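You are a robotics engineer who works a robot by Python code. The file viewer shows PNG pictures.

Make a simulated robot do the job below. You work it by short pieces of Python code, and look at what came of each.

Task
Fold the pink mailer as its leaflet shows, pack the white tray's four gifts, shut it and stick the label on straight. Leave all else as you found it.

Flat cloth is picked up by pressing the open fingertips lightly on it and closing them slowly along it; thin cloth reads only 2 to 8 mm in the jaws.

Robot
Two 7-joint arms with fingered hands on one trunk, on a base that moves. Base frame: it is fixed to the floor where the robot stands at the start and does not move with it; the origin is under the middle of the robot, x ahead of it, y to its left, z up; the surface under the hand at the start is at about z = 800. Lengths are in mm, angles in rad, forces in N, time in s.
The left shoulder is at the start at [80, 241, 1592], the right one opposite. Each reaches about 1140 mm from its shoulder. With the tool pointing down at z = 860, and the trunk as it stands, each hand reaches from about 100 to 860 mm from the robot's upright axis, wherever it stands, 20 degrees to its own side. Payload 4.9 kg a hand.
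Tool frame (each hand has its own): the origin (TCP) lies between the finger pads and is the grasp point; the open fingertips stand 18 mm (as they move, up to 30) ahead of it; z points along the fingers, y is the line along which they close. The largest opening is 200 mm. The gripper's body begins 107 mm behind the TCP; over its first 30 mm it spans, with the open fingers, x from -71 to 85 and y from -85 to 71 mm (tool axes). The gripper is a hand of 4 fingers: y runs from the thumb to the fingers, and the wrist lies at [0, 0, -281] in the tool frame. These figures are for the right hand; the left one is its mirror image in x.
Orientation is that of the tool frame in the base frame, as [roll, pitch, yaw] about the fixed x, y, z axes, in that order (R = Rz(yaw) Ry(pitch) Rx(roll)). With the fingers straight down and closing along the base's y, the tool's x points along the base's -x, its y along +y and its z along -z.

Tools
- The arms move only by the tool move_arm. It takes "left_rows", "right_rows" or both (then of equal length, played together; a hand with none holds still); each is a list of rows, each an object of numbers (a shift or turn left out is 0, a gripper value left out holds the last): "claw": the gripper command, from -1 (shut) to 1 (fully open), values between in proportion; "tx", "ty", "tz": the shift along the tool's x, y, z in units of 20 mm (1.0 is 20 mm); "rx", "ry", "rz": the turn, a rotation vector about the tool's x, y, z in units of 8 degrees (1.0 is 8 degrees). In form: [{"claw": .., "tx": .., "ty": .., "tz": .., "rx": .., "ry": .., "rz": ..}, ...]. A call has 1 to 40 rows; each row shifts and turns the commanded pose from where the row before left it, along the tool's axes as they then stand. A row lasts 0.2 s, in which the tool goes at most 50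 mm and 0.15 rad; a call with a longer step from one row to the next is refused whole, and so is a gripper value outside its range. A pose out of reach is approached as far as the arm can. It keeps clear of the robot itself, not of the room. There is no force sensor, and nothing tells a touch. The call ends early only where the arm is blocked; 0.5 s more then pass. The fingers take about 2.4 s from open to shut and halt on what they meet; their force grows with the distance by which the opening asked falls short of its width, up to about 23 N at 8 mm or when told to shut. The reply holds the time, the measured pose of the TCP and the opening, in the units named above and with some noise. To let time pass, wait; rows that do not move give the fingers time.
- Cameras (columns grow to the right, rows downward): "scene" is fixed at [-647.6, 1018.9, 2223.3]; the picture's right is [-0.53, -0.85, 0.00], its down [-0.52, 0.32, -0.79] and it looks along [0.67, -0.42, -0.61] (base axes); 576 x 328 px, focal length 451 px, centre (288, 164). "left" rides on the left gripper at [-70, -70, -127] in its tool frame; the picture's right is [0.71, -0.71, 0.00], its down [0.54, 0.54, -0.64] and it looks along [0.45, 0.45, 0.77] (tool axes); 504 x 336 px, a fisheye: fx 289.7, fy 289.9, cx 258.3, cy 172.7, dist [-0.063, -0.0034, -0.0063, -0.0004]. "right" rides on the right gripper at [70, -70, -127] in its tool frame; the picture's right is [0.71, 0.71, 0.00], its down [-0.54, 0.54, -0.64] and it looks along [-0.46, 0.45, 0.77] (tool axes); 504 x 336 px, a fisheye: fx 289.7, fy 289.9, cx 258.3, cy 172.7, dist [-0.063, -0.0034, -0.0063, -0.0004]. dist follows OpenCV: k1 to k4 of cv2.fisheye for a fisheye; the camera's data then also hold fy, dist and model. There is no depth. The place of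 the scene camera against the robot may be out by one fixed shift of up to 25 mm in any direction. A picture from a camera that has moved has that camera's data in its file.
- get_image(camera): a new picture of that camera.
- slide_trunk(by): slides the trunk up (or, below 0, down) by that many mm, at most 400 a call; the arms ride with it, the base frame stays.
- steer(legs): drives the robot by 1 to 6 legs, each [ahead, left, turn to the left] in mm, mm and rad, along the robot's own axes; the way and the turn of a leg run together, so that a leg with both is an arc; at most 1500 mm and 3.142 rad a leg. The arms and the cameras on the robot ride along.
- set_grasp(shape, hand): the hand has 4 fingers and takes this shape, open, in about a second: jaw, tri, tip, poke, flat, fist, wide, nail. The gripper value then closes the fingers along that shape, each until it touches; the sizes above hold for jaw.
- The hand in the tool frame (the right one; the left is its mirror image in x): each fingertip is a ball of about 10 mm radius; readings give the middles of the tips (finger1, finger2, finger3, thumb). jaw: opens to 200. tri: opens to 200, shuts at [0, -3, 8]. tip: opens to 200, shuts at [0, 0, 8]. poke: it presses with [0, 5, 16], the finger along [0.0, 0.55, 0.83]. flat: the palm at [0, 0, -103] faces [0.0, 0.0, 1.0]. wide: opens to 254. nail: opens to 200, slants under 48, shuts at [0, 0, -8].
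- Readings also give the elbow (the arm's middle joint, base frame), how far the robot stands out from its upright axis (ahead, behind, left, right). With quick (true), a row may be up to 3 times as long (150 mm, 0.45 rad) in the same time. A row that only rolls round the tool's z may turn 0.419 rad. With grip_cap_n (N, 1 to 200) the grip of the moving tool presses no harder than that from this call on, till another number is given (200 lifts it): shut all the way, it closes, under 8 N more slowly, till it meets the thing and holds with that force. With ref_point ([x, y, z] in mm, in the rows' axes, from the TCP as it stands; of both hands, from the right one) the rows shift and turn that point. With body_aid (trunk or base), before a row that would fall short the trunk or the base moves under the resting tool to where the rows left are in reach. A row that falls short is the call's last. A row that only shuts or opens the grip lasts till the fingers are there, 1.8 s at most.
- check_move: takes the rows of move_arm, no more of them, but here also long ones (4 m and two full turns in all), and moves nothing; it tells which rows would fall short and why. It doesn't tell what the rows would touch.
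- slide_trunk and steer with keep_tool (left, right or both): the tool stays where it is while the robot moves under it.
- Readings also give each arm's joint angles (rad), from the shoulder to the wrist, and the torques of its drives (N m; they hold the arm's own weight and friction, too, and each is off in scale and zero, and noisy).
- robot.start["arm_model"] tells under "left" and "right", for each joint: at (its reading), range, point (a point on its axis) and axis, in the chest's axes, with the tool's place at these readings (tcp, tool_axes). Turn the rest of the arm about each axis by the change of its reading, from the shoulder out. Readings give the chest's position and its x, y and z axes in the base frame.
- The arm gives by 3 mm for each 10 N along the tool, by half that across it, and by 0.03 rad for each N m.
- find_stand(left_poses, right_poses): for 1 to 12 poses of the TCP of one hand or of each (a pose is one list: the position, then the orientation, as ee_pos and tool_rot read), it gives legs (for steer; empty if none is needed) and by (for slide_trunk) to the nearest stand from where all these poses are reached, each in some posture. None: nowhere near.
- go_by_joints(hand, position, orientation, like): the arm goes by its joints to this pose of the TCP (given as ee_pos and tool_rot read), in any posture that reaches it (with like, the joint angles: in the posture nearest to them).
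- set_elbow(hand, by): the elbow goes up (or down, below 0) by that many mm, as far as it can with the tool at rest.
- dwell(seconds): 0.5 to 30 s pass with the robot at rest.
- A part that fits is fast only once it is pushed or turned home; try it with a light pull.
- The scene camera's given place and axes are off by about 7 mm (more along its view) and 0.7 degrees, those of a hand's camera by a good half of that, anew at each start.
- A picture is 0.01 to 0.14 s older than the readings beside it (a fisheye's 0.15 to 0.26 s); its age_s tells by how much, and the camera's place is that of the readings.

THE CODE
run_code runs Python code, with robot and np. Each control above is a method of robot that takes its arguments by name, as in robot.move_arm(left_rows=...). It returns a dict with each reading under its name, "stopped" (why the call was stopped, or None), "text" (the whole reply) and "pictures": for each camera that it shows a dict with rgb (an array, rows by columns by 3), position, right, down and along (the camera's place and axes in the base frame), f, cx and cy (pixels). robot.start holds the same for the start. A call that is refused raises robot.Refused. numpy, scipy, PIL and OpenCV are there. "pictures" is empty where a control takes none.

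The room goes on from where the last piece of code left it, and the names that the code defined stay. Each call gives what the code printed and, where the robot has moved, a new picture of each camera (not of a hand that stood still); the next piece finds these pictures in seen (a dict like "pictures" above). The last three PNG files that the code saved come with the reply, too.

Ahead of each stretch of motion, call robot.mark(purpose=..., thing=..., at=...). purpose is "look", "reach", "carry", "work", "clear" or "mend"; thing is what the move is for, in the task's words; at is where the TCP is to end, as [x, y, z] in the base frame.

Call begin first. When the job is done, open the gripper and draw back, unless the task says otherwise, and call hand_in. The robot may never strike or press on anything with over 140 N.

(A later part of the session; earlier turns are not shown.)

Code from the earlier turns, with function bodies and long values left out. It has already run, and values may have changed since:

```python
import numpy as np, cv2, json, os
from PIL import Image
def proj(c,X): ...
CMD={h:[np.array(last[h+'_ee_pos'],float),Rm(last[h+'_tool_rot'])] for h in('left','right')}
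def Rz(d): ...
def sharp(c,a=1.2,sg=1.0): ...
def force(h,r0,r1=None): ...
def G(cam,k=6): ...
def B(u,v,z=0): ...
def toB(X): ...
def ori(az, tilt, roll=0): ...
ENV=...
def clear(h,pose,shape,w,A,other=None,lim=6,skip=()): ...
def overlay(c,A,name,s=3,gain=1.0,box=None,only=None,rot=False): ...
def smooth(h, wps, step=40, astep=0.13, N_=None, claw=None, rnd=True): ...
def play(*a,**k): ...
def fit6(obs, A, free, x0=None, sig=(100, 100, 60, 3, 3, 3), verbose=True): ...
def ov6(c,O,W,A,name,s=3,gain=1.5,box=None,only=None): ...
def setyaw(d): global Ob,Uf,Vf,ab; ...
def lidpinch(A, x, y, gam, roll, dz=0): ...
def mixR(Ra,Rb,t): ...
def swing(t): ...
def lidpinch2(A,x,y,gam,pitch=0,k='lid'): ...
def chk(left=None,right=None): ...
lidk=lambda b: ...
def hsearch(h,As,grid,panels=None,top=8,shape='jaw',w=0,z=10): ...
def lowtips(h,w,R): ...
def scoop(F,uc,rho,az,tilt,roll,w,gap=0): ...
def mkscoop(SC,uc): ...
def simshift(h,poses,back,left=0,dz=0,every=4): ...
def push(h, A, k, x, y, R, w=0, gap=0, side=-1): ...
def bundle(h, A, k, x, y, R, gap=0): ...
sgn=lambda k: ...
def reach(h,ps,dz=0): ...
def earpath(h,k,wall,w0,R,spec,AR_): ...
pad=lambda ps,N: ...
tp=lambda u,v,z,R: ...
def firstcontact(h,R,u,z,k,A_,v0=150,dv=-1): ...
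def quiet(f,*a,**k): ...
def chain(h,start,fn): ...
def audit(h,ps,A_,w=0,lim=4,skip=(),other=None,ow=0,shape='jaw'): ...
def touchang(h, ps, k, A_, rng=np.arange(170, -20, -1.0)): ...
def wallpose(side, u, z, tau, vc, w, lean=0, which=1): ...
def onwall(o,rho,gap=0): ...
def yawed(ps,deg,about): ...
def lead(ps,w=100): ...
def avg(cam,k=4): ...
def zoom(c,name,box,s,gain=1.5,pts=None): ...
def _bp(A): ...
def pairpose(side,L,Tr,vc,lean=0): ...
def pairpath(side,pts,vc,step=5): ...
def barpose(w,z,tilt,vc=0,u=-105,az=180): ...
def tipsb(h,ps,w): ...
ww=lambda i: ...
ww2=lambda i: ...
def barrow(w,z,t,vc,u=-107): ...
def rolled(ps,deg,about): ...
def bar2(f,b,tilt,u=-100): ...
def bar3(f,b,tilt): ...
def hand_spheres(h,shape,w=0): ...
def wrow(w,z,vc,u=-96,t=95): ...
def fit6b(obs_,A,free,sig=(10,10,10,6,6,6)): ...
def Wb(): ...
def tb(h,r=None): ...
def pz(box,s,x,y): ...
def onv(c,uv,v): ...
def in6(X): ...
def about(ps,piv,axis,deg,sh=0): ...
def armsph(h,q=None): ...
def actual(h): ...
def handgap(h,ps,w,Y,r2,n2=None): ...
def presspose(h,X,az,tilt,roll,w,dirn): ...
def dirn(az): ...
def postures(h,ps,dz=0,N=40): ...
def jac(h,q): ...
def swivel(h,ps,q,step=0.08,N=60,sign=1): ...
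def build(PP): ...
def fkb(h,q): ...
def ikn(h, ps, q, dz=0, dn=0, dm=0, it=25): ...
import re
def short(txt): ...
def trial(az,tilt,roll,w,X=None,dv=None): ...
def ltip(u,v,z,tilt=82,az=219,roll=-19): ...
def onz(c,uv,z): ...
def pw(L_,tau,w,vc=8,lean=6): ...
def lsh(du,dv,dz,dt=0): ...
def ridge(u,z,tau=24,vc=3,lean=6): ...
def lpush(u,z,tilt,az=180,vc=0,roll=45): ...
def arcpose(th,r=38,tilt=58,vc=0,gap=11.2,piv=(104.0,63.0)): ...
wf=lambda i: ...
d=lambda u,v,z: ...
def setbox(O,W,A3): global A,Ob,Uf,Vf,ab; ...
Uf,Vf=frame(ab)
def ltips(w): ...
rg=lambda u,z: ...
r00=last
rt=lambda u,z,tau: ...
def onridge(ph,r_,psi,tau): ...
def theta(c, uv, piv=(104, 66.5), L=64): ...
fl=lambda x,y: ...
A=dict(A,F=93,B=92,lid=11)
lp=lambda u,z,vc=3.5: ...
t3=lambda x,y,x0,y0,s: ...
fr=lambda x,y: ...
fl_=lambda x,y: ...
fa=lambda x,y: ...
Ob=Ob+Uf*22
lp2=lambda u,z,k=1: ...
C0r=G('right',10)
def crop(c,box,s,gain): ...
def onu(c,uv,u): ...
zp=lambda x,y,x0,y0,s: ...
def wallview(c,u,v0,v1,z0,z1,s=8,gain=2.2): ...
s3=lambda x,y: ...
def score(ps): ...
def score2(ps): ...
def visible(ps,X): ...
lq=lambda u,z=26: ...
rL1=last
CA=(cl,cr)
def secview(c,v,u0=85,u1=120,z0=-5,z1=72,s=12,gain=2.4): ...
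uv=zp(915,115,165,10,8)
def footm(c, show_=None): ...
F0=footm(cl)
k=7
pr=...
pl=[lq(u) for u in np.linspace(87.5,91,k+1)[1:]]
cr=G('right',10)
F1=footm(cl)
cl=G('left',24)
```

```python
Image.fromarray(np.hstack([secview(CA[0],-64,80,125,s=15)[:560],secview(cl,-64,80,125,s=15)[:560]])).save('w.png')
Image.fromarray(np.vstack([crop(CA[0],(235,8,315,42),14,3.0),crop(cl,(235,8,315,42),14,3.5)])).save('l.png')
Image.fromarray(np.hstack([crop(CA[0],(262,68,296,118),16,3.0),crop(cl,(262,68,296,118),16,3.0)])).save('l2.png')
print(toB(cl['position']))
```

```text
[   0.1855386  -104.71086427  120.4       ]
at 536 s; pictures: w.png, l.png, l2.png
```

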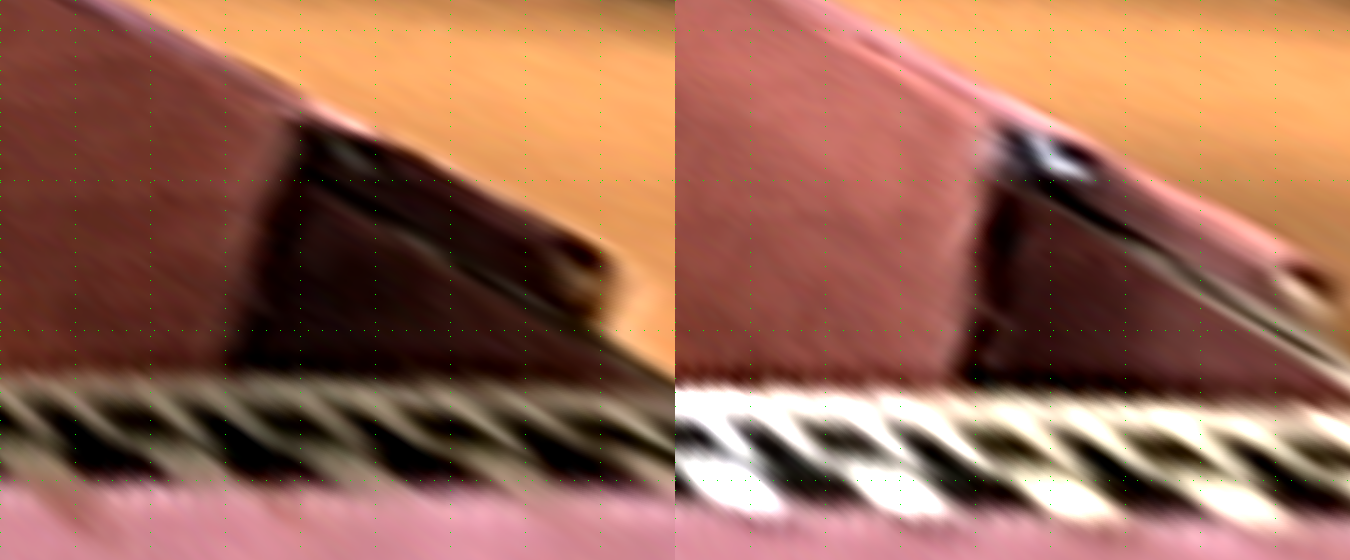

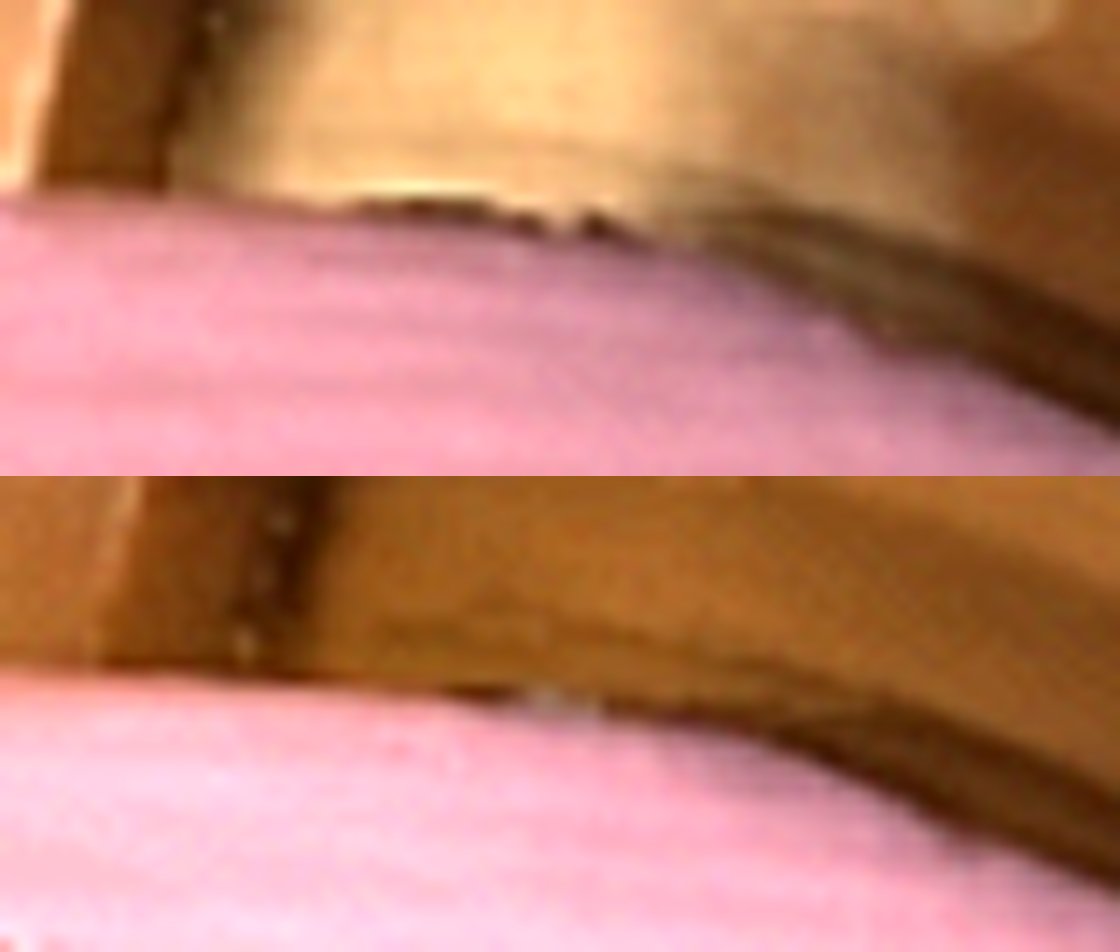

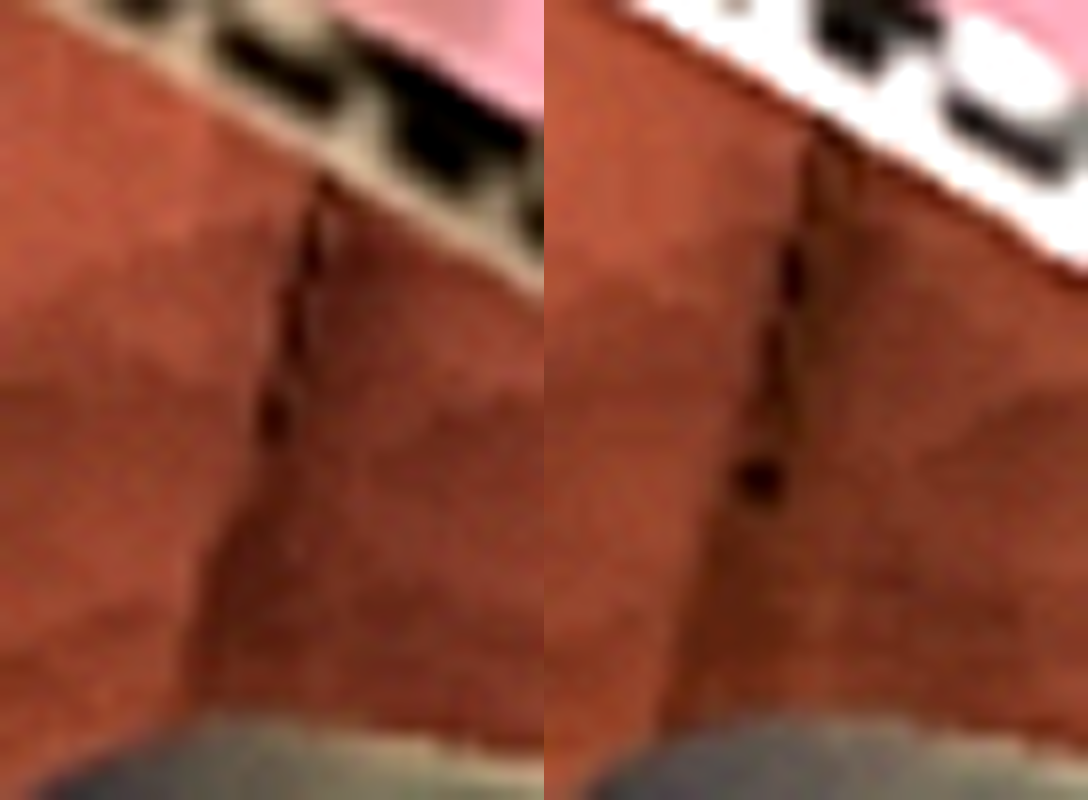

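```python
k=7; pr=[rt(np.interp(t,[0,1],[119,119.5]),np.interp(t,[0,.5,1],[60.5,59,51]),np.interp(t,[0,.7,1],[33,13,11])) for t in np.linspace(0,1,k+1)[1:]]
robot.mark(purpose='work',thing='top of the right wall of the pink mailer',at=list(pr[-1][0]))
r=play(right=pr); print([l for l in r['text'].split('\n') if not l.startswith(('left_','right_'))])
print(tb('left'),tb('right'),force('right',r00),force('left',rL1))
CB=(cl,cr); cl=G('left',20); cr=G('right',10); F2=footm(cl)
Image.fromarray(np.hstack([F1,F2])).save('w.png'); zoom(cl,'l.png',(130,10,325,150),6,2.2); zoom(cr,'r.png',(200,0,400,200),5,1.8)
```

```text
>> right joints allow a turn about the tool's z of: [4.014, -2.967]
left [714.2 -66.4 830.8] err [-0.4 -1.5 -0.3] [ 0.3  0.1 -0.2] w 0.0 jaw q [ 0.43  0.33 -1.12  1.52  0.84 -1.01  0.12]
right [ 717.1 -103.8  881.8] err [ 1.8  0.  18.6] [ 1.5 -0.8  0.1] w 0.0 jaw q [ 0.45  0.21 -0.42  1.85  0.34 -1.93 -0.86]
t 538.4 stopped None
['time: 538.4', "right joints allow a turn about the tool's z of: [4.014, -2.967]", 'trunk travel left (down, up): [-454.0, 386.0]', 'robot x, y, heading: [65.9, -44.7, 0.253]', 'stands out: [675.0, 300.0, 359.0, 344.0]', 'chest position: [66.6, -43.4, 1437.2]', 'chest axes: [[0.9681, 0.2504, 0.0001], [-0.2504, 0.9681, -0.0007], [-0.0002, 0.0006, 1.0]]']
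[[90.2 -6.7 26.9]
 [89.9  7.1 25.7]
 [81.9  5.3 16.3]
 [81.9 -8.2 16.9]] [[109.3 -18.1  72.8]
 [100.5  -6.5  71.8]
 [116.1  -4.1  68.9]
 [120.7 -20.1  66.3]] [-2.7  0.7 47.8] [-1.4 -1.5  1.1]
at 538 s; pictures: scene, right, w.png, l.png, r.png
```

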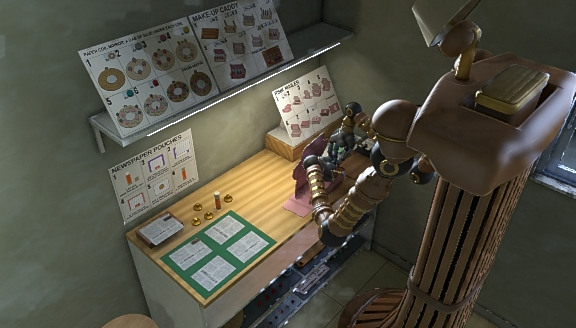

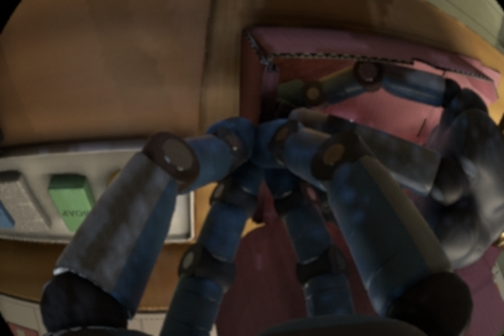

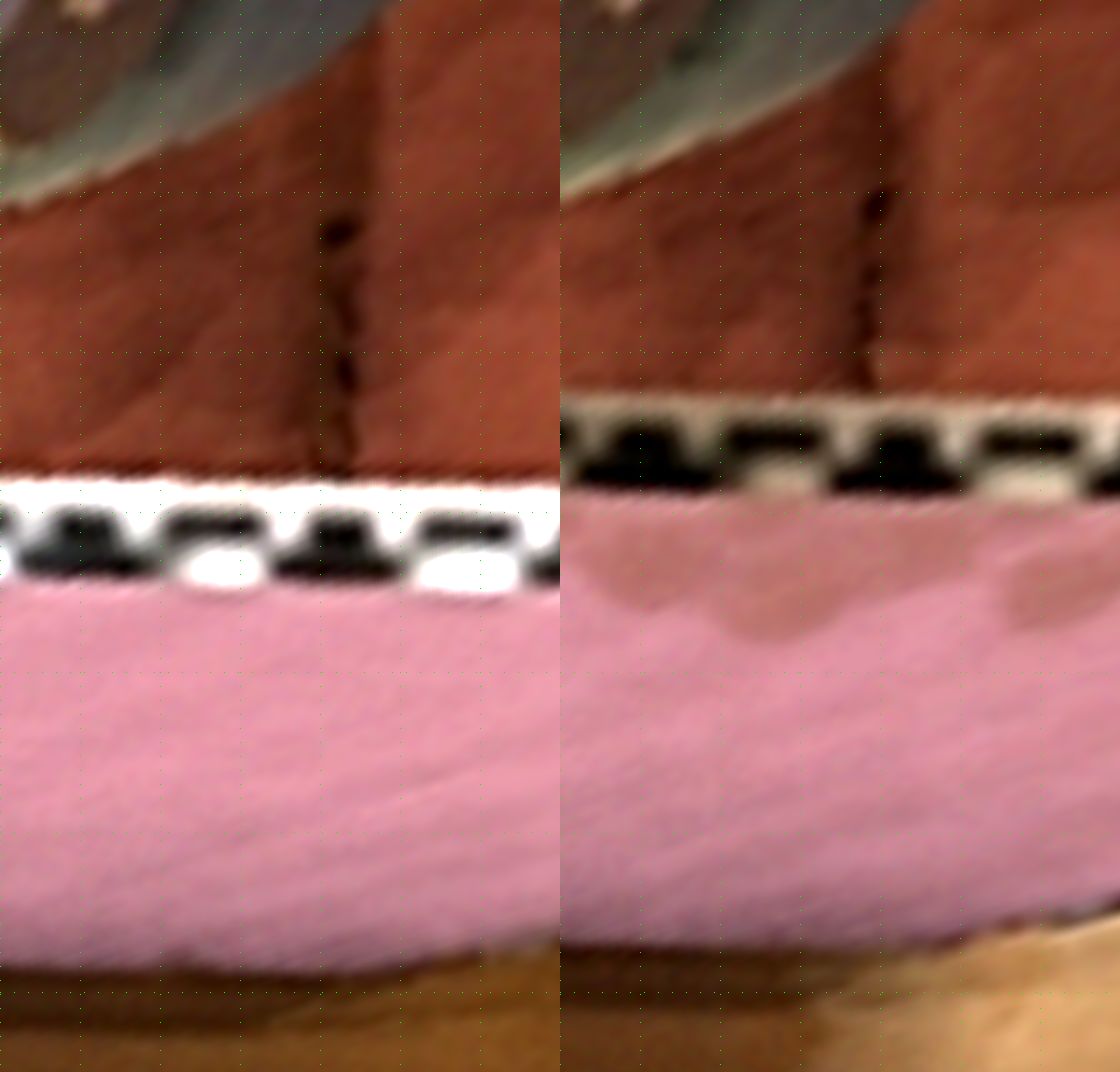

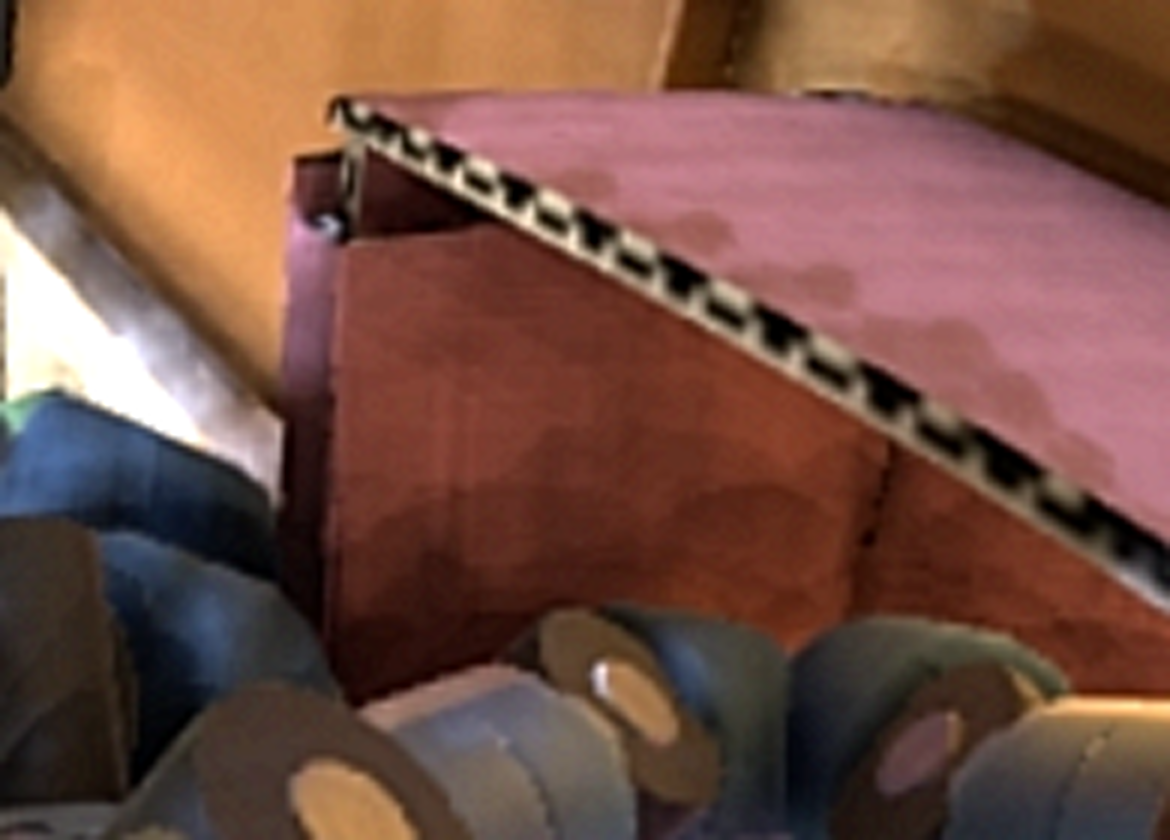

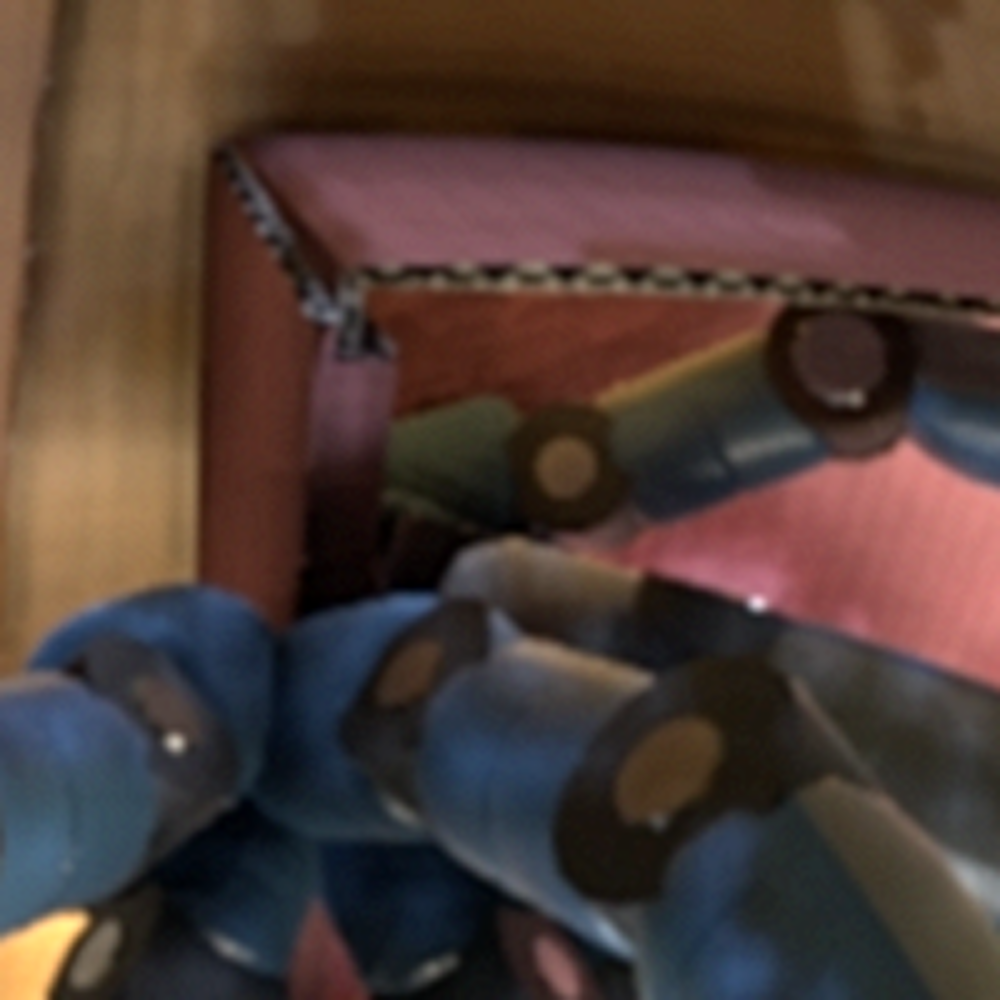

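```python
k=8; pr=[rt(119.5,z,11) for z in np.linspace(51,88,k+1)[1:]]
pl=[lq(u) for u in (88,85,84,84,84,84,84,84)]
robot.mark(purpose='clear',thing='right wall of the pink mailer',at=list(pr[-1][0]))
r=play(left=pl,right=pr)
print(tb('left'),tb('right'),force('right',r00),force('left',rL1))
CC=(cl,cr); cl=G('left',20); cr=G('right',10); F3=footm(cl)
Image.fromarray(np.hstack([F2,F3])).save('w.png'); zoom(cl,'l.png',(130,10,325,150),6,2.2); zoom(cr,'r.png',(200,0,400,200),5,1.8)
```

```text
>> left joints allow a turn about the tool's z of: [6.283, -2.967]
  >> right joints allow a turn about the tool's z of: [3.84, -2.269]
left [710.1 -59.9 832.3] err [-1.6 -1.4  1.2] [ 0.3  0.2 -0.1] w 0.0 jaw q [ 0.46  0.3  -1.12  1.56  0.82 -1.03  0.1 ]
right [ 715.6 -102.6  899.8] err [ 0.3  1.2 -0.4] [ 0.2  0.1 -0. ] w 0.0 jaw q [ 0.44  0.22 -0.42  1.88  0.33 -2.   -0.83]
t 541.3 stopped None
[[84.8 -7.2 27.7]
 [82.3  6.  27.2]
 [74.3  4.2 17.8]
 [74.2 -9.3 18.4]] [[107.1 -18.8  90.6]
 [100.7  -7.2  90. ]
 [114.9  -7.2  87.8]
 [118.7 -21.4  85.1]] [-0.1  0.2  0.6] [ 3.5 -4.   1.1]
at 541 s; pictures: scene, right, left, w.png, l.png, r.png
```

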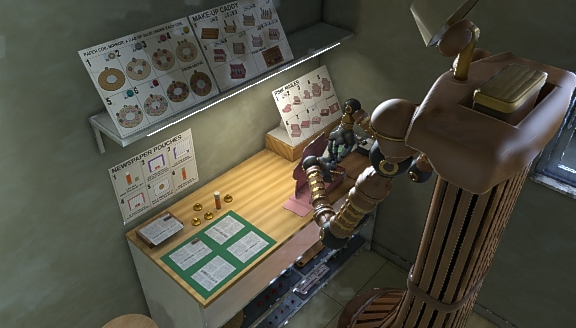

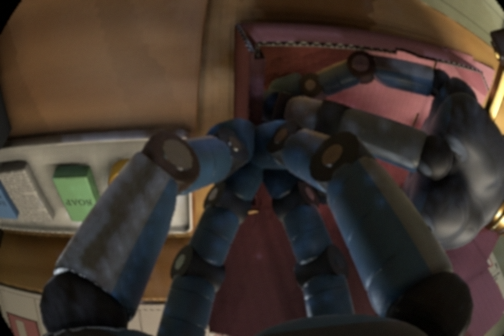

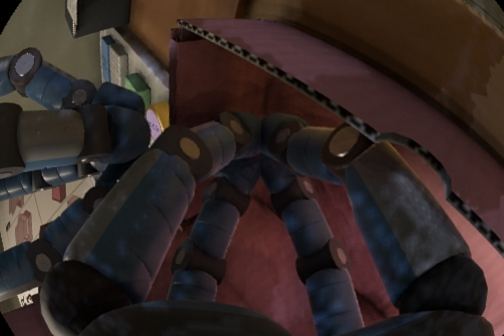

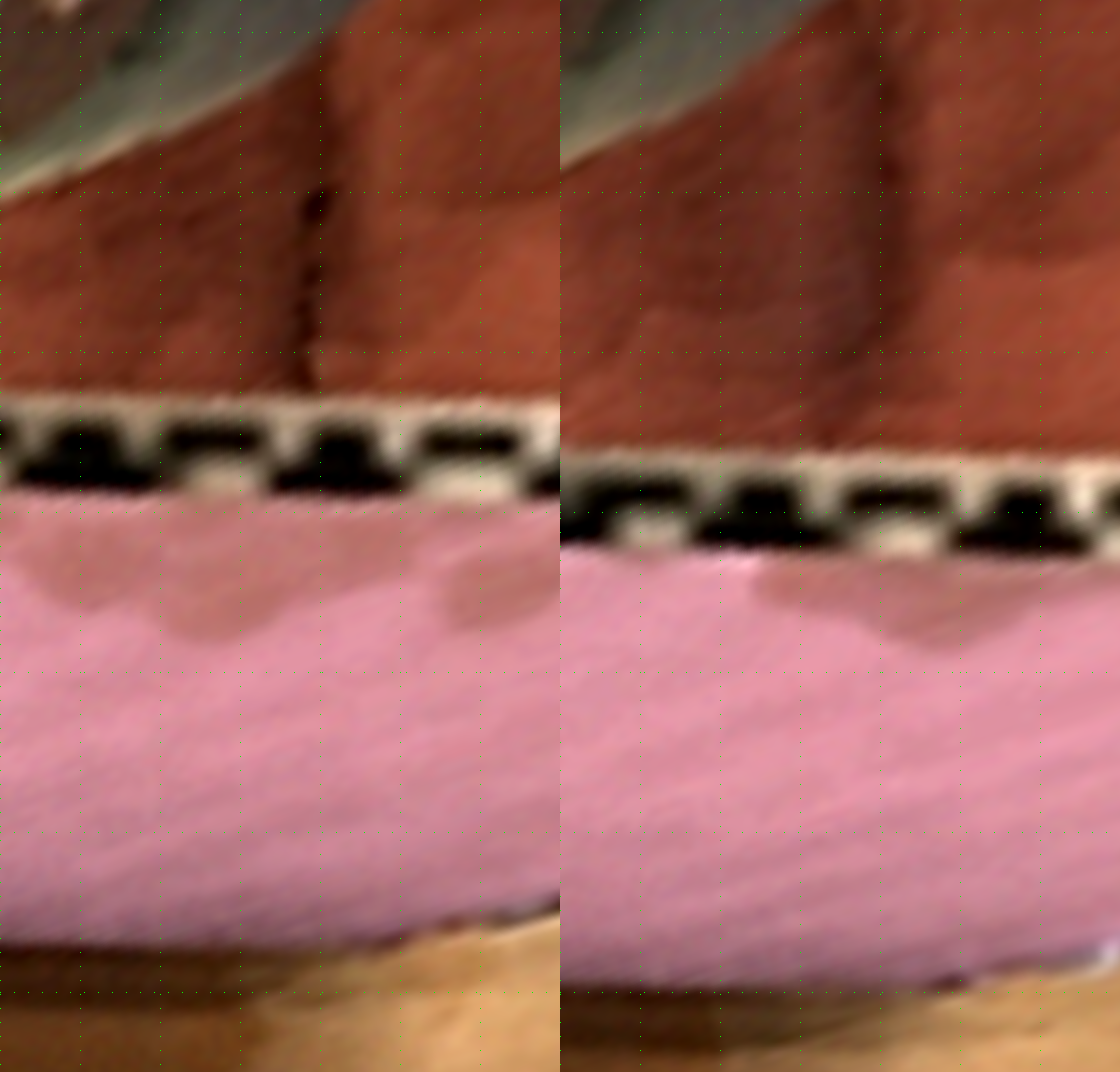

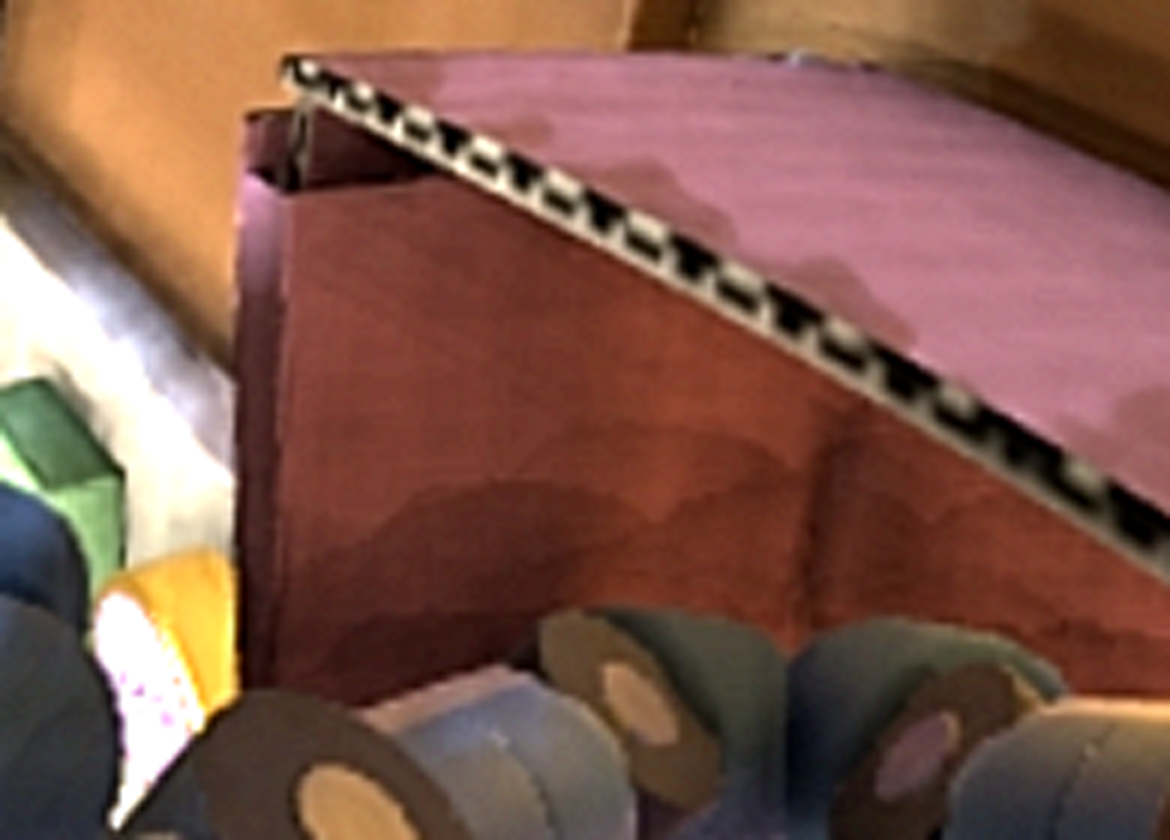

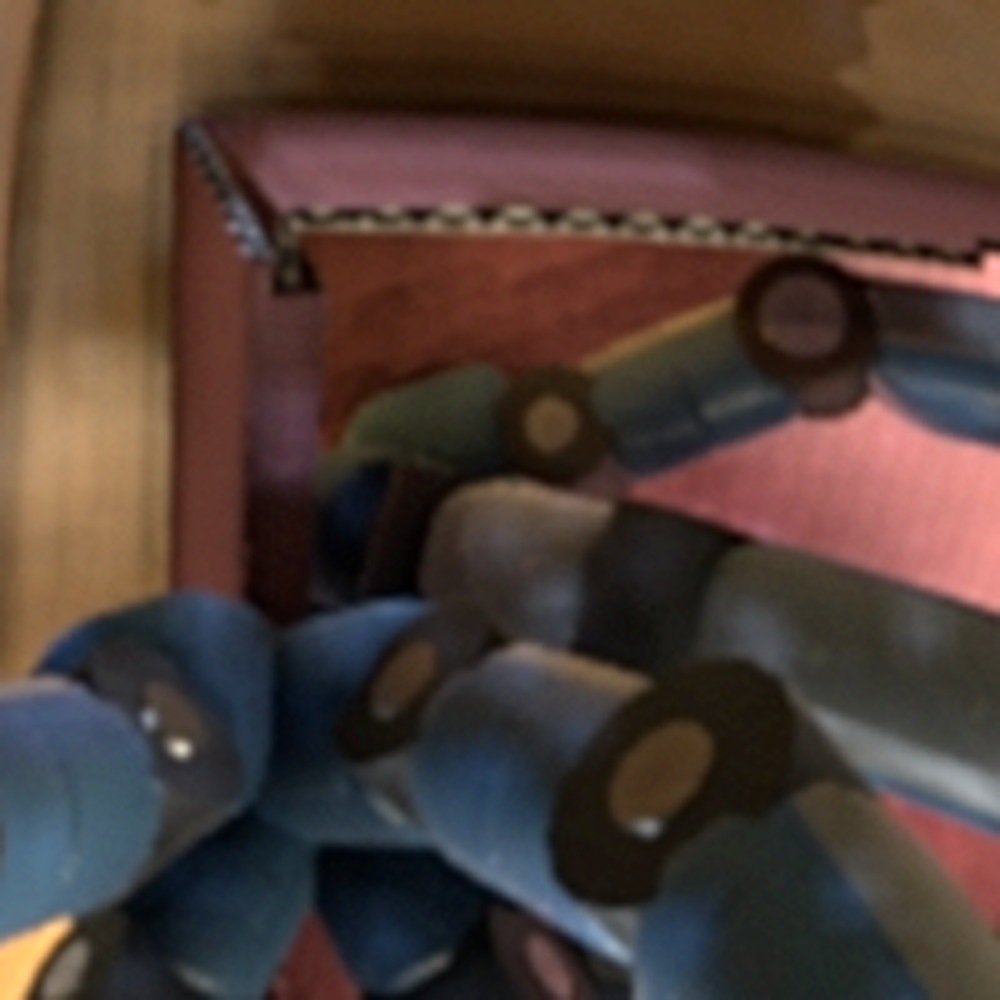

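```python
import linecache
ks=sorted([k for k in linecache.cache if re.fullmatch(r'code\d+',k)],key=lambda k:int(k[4:]))
print(len(ks),ks[:3],ks[-3:])
SRC={int(k[4:]):''.join(linecache.cache[k][2]) for k in ks}
for i,s in SRC.items():
    mk=re.findall(r"mark\(purpose='(\w+)',\s*thing='([^']*)'",s)
    if mk and i>120: print(i,mk)
```

```text
378 ['code0', 'code1', 'code2'] ['code375', 'code376', 'code377']
121 [('work', 'pink mailer: front right ear')]
123 [('work', 'pink mailer: back right ear')]
126 [('reach', 'pink mailer: right side wall')]
127 [('work', 'pink mailer: right side wall')]
133 [('work', 'right side wall of the pink mailer')]
139 [('mend', 'right side wall of the pink mailer')]
140 [('mend', 'right side wall of the pink mailer')]
141 [('work', 'right side wall of the pink mailer')]
143 [('work', 'right side wall of the pink mailer')]
144 [('work', 'right side wall of the pink mailer')]
146 [('mend', 'right side wall and ears of the pink mailer')]
149 [('reach', 'left ears of the pink mailer, to hold the front and back walls upright')]
151 [('work', 'front and back walls of the pink mailer, held upright by the left ears')]
154 [('mend', 'left ears of the pink mailer')]
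156 [('mend', 'back left ear of the pink mailer')]
157 [('work', 'front and back walls of the pink mailer, held upright by the left ears')]
159 [('work', 'front and back walls of the pink mailer, held upright by the left ears')]
162 [('work', 'right side wall of the pink mailer')]
165 [('work', 'right side wall of the pink mailer')]
167 [('mend', 'right side wall of the pink mailer')]
170 [('reach', 'front and back walls of the pink mailer')]
171 [('reach', 'front and back walls of the pink mailer')]
172 [('work', 'front and back walls of the pink mailer, held upright')]
176 [('mend', 'front and back walls of the pink mailer, held upright')]
177 [('work', 'right side wall of the pink mailer')]
179 [('work', 'right side wall of the pink mailer')]
180 [('work', 'right side wall of the pink mailer, pressed against the ears')]
181 [('work', 'right side wall of the pink mailer, pressed against the ears')]
182 [('work', 'right side wall of the pink mailer, pressed against the ears')]
183 [('mend', 'right side wall of the pink mailer')]
184 [('work', 'right side wall of the pink mailer, pressed against the ears')]
189 [('reach', 'front and back walls of the pink mailer')]
191 [('reach', 'front and back walls of the pink mailer'), ('work', 'front and back walls of the pink mailer, held upright')]
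195 [('work', 'front and back walls of the pink mailer')]
201 [('work', 'right side wall of the pink mailer')]
203 [('work', 'front wall of the pink mailer')]
205 [('work', 'right inner wall of the pink mailer')]
207 [('work', 'right inner wall tabs of the pink mailer')]
208 [('work', 'right inner wall tabs of the pink mailer')]
209 [('work', 'right inner wall tabs of the pink mailer')]
213 [('work', 'right inner wall of the pink mailer')]
214 [('work', 'right inner wall of the pink mailer')]
215 [('work', 'right inner wall tabs of the pink mailer')]
222 [('work', 'right inner wall tabs of the pink mailer')]
224 [('work', 'right inner wall of the pink mailer')]
226 [('work', 'right inner wall of the pink mailer')]
228 [('mend', 'pink mailer')]
230 [('work', 'right inner wall tabs of the pink mailer')]
232 [('work', 'right side wall of the pink mailer')]
241 [('reach', 'top of the right side wall')]
244 [('reach', 'top of the right side wall')]
248 [('work', 'top of the right side wall')]
252 [('mend', 'top of the right side wall')]
258 [('work', 'top of the right side wall')]
259 [('work', 'right inner wall tabs of the pink mailer')]
263 [('reach', 'top of the right side wall')]
264 [('reach', 'right inner wall of the pink mailer')]
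265 [('work', 'right inner wall tabs of the pink mailer')]
269 [('clear', 'top of the right side wall')]
272 [('work', 'top of the right side wall')]
274 [('reach', 'top of the right side wall')]
278 [('work', 'pink mailer: right wall top')]
284 [('reach', 'pink mailer: right inner wall')]
287 [('mend', 'pink mailer: free the left thumb from the front wall')]
292 [('reach', 'pink mailer: front and back walls')]
297 [('work', 'pink mailer: hold the front and back walls upright')]
304 [('mend', 'pink mailer: pin it and grip the front and back walls')]
305 [('work', 'pink mailer: stand the front and back walls upright')]
308 [('reach', 'pink mailer: right wall top')]
310 [('work', 'pink mailer: roll the right wall up and press its top')]
312 [('mend', 'pink mailer: right wall top')]
314 [('work', 'pink mailer: roll the right wall up')]
316 [('work', 'pink mailer: press the right wall top down')]
321 [('reach', 'pink mailer: right inner wall')]
327 [('work', 'pink mailer: press the right inner wall out to its slots')]
330 [('mend', 'pink mailer: back up the right wall top')]
332 [('work', 'pink mailer: press the right inner wall out to its slots')]
337 [('work', 'pink mailer: press the right wall top down')]
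342 [('mend', 'pink mailer: lift the right hand off the left fingers')]
344 [('work', 'pink mailer: press the right inner wall out against the ears')]
348 [('work', 'pink mailer: press the right wall top down')]
351 [('mend', 'pink mailer: test whether the right tabs hold')]
356 [('reach', 'front and back walls of the pink mailer')]
358 [('work', 'front and back walls of the pink mailer')]
362 [('clear', 'front and back walls of the pink mailer')]
366 [('reach', 'right inner wall of the pink mailer')]
369 [('reach', 'right inner wall of the pink mailer')]
372 [('work', 'right inner wall of the pink mailer')]
375 [('work', 'top of the right wall of the pink mailer')]
376 [('clear', 'right wall of the pink mailer')]
at 541 s; pictures: none, as the robot has not moved
```

```python
for i,s in SRC.items():
    mk=re.findall(r"mark\(purpose='(\w+)',\s*thing='([^']*)'",s)
    if mk and i<=121: print(i,mk)
print(ENV)
```

```text
6 [('look', 'leaflet of the pink mailer')]
10 [('reach', 'pink mailer')]
12 [('reach', 'pink mailer')]
15 [('reach', 'pink mailer'), ('carry', 'pink mailer')]
16 [('carry', 'pink mailer')]
17 [('carry', 'pink mailer')]
18 [('reach', 'base of the mailer')]
22 [('reach', 'lid and base of the mailer')]
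24 [('reach', 'lid and base of the mailer')]
26 [('mend', 'reach of the left arm to the lid')]
27 [('mend', 'left hand off the bench')]
28 [('mend', 'left elbow, bent again'), ('reach', 'lid of the mailer')]
29 [('reach', 'lid and base of the mailer')]
30 [('work', 'lid and back wall of the mailer')]
31 [('work', 'lid and back wall of the mailer')]
33 [('mend', 'lid and back wall of the mailer')]
34 [('work', 'lid and back wall of the mailer')]
35 [('work', 'lid and back wall of the mailer')]
37 [('mend', 'lid and back wall of the mailer')]
41 [('reach', 'lid and back wall of the mailer')]
42 [('work', 'back wall of the mailer')]
46 [('mend', 'lid and back wall of the mailer')]
48 [('reach', 'lid and back wall of the mailer')]
49 [('work', 'back wall of the mailer')]
50 [('work', 'back wall of the mailer')]
51 [('clear', 'back wall of the mailer')]
53 [('clear', 'back wall of the mailer')]
54 [('clear', 'back wall of the mailer')]
55 [('clear', 'back wall of the mailer')]
57 [('reach', 'right side wall of the mailer, to hold it'), ('work', 'back wall of the mailer')]
62 [('work', 'pink mailer: back wall')]
69 [('mend', 'pink mailer: lid, to carry the blank back')]
71 [('mend', 'pink mailer: pinch the lid')]
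72 [('mend', 'pink mailer: back onto the bench')]
74 [('work', 'pink mailer: back wall')]
75 [('work', 'pink mailer: back wall')]
80 [('reach', 'pink mailer: lid')]
83 [('work', 'pink mailer: back wall')]
87 [('work', 'pink mailer: back wall upright')]
93 [('reach', 'pink mailer: hold the base, reach the front wall')]
96 [('reach', 'pink mailer: front wall (step back for elbow room)')]
98 [('reach', 'pink mailer: front wall')]
99 [('work', 'pink mailer: front wall')]
103 [('work', 'pink mailer: front wall')]
107 [('reach', 'pink mailer: front left ear; hold the base in its middle')]
108 [('reach', 'pink mailer: left ears (step nearer)')]
109 [('work', 'pink mailer: front left ear')]
113 [('work', 'pink mailer: back left ear')]
119 [('work', 'pink mailer: back left ear, then hold with the left hand')]
121 [('work', 'pink mailer: front right ear')]
{'block': ([888, -650, 800], [1085, -208, 903]), 'shelf': ([850, -720, 1350], [1090, 640, 1390]), 'wall': ([1075, -800, 0], [1200, 900, 2000]), 'table': ([544, -720, 700], [1085, 660, 800]), 'weight': ([893, 180, 800], [943, 230, 840]), 'glue': ([900, 248, 800], [930, 278, 905]), 'leaf1': ([915, -650, 900], [1085, -222, 1000]), 'leaf2': ([960, -650, 1000], [1085, -222, 1170]), 'tray': ([770, -660, 800], [885, -318, 845])}
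at 541 s; pictures: none, as the robot has not moved
```

```python
A.update(sR=90,iR=90,F=84,B=84,lid=14,eFL=42,eBL=22)
Rb1=ori(172,60,45)
wl=[lpush(45,58,49,191,-6,42),lpush(0,100,50,198,-24,40),(B(-90,-42,140),ori(194,55,42)),(B(-185,-10,128),ori(182,60,45)),(B(-205,62,84),Rb1),tp(-168,92,42,Rb1)]
pl=smooth('left',wl,step=38)
print(len(pl)); audit('left',pl,A,0,lim=8,other=[CMD['right']])
for az,tilt,vc in[(-20,35,-2),(-25,35,0),(-25,30,0),(-30,32,4),(-15,40,-4)]:
    q=tp(22,vc,24,ori(az,tilt,-45)); print(az,tilt,vc,clear('right',q,'jaw',0,A,lim=25)[:4],reach('right',q))
print(short(chk(left=pl)))
```

```text
12
-20 35 -2 [('sR', 'f3p', -7), ('iR', 'f3p', -7), ('oR', 'f3p', -1), ('F', 'thp', 6)] 625
-25 35 0 [('iR', 'f3p', -8), ('sR', 'f3p', -7), ('oR', 'f3p', -1), ('F', 'thp', 4)] 615
-25 30 0 [('iR', 'f3p', -3), ('sR', 'f3p', -2), ('oR', 'f3p', 6), ('F', 'thp', 8)] 610
-30 32 4 [('iR', 'f3p', -5), ('sR', 'f3p', -4), ('oR', 'f3p', 3), ('F', 'thp', 6)] 605
-15 40 -4 [('sR', 'f3p', -14), ('iR', 'f3p', -11), ('oR', 'f3p', -6), ('sR', 'thp', -4)] 645
every row is in reach
at 541 s; pictures: scene
```

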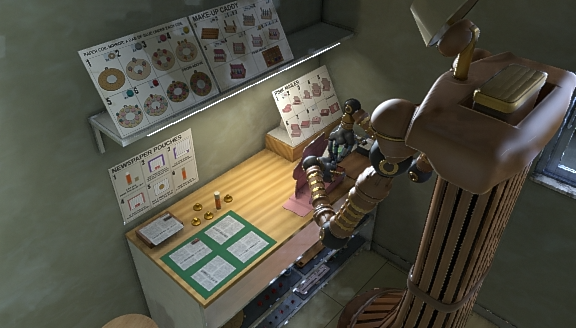

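```python
res=[]
for u in(-5,5,15):
 for az in(-20,-40,-60):
  for tilt in(12,18,24,30):
   for vc in(-8,0,8):
    q=tp(u,vc,11,Rz(0)@ori(az,tilt,-45-az*0.8)); c=clear('right',q,'jaw',0,A,lim=30,skip=('base','table')); res.append((c[0][2] if c else 30,u,az,tilt,vc,c[:3]))
res.sort(key=lambda x:-x[0])
for x in res[:10]: print(x)
```

```text
(14, -5, -20, 18, -8, [('F', 'thp', 14), ('lid', 'palm', 14), ('tuck', 'palm', 17)])
(14, -5, -60, 12, 0, [('F', 'thp', 14), ('lid', 'palm', 16), ('tuck', 'palm', 18)])
(14, -5, -60, 18, 8, [('F', 'thp', 14), ('lid', 'palm', 20), ('tuck', 'palm', 24)])
(14, 5, -20, 18, -8, [('F', 'thp', 14), ('lid', 'palm', 14), ('tuck', 'palm', 17)])
(14, 5, -60, 12, 0, [('F', 'thp', 14), ('lid', 'palm', 16), ('tuck', 'palm', 18)])
(14, 5, -60, 18, 8, [('F', 'thp', 14), ('lid', 'palm', 20), ('tuck', 'palm', 24)])
(14, 15, -20, 18, -8, [('F', 'thp', 14), ('lid', 'palm', 14), ('tuck', 'palm', 17)])
(14, 15, -60, 12, 0, [('F', 'thp', 14), ('lid', 'palm', 16), ('tuck', 'palm', 18)])
(14, 15, -60, 18, 8, [('F', 'thp', 14), ('lid', 'palm', 20), ('tuck', 'palm', 24)])
(13, -5, -40, 18, 0, [('F', 'thp', 13), ('lid', 'palm', 19), ('F', 'thm', 21)])
at 541 s; pictures: none, as the robot has not moved
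```

```python
Rp=ori(-22,19,-28)
pr=smooth('right',[tp(75,-10,100,mixR(CMD['right'][1],Rp,.6)),tp(25,-8,62,Rp),tp(15,-7,36,Rp)],step=24)
pr=[tuple(CMD['right'])]*(len(pl)-len(pr))+pr
print(len(pl),len(pr)); b=audit('right',pr,A,0,lim=6); b+=audit('left',pl,A,0,lim=4,other=pr,skip=('lid','tuck','dL')); t=short(chk(pl,pr)); print(t)
if b==0 and 'every' in t:
    robot.mark(purpose='reach',thing='back left ear of the pink mailer; its floor, to hold it',at=list(pl[-1][0]))
    play(left=pl,right=pr)
    cl=G('left');cr=G('right');cs=G('scene'); overlay(cl,A,'l.png',3,1.5); overlay(cr,A,'r.png',3,1.6); overlay(cs,A,'s.png',8,1.1,(260,120,400,240))
```

```text
12 12
   right 8 [ 54. -10.  99.] [('tuck', 'palm', 6)]
every row is in reach
at 541 s; pictures: scene
```

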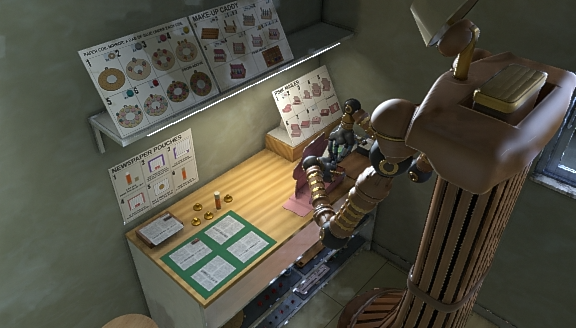

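```python
pr=smooth('right',[tp(78,-24,100,mixR(CMD['right'][1],Rp,.7)),tp(28,-15,66,Rp),tp(15,-8,40,Rp)],step=24)
pr=[tuple(CMD['right'])]*(len(pl)-len(pr))+pr
b=audit('right',pr,A,0,lim=6); b+=audit('left',pl,A,0,lim=4,other=pr,skip=('lid','tuck','dL')); t=short(chk(pl,pr)); print(t)
if b==0 and 'every' in t:
    robot.mark(purpose='reach',thing='back left ear of the pink mailer; its floor, to hold it',at=list(pl[-1][0]))
    play(left=pl,right=pr)
    cl=G('left');cr=G('right');cs=G('scene'); overlay(cl,A,'l.png',3,1.5); overlay(cr,A,'r.png',3,1.6); overlay(cs,A,'s.png',8,1.1,(260,120,400,240))
```

```text
every row is in reach
  >> left joints allow a turn about the tool's z of: [2.269, -3.665]
  >> right joints allow a turn about the tool's z of: [3.665, -2.443]
left [697.  204.  851.1] err [ 1.4 -0.8  1.6] [ 0.1  0.1 -0.4] w 0.0 jaw q [ 0.7   0.4  -0.82  1.3   1.33 -1.48 -0.74]
right [682.5 -13.7 851.5] err [ 1.2 -0.2 -0. ] [-0.1 -0.1 -0.1] w 0.0 jaw q [ 0.33  0.15 -0.44  1.83  0.39 -1.83 -0.64]
t 544.7 stopped None
at 545 s; pictures: scene, right, left, l.png, r.png, s.png
```

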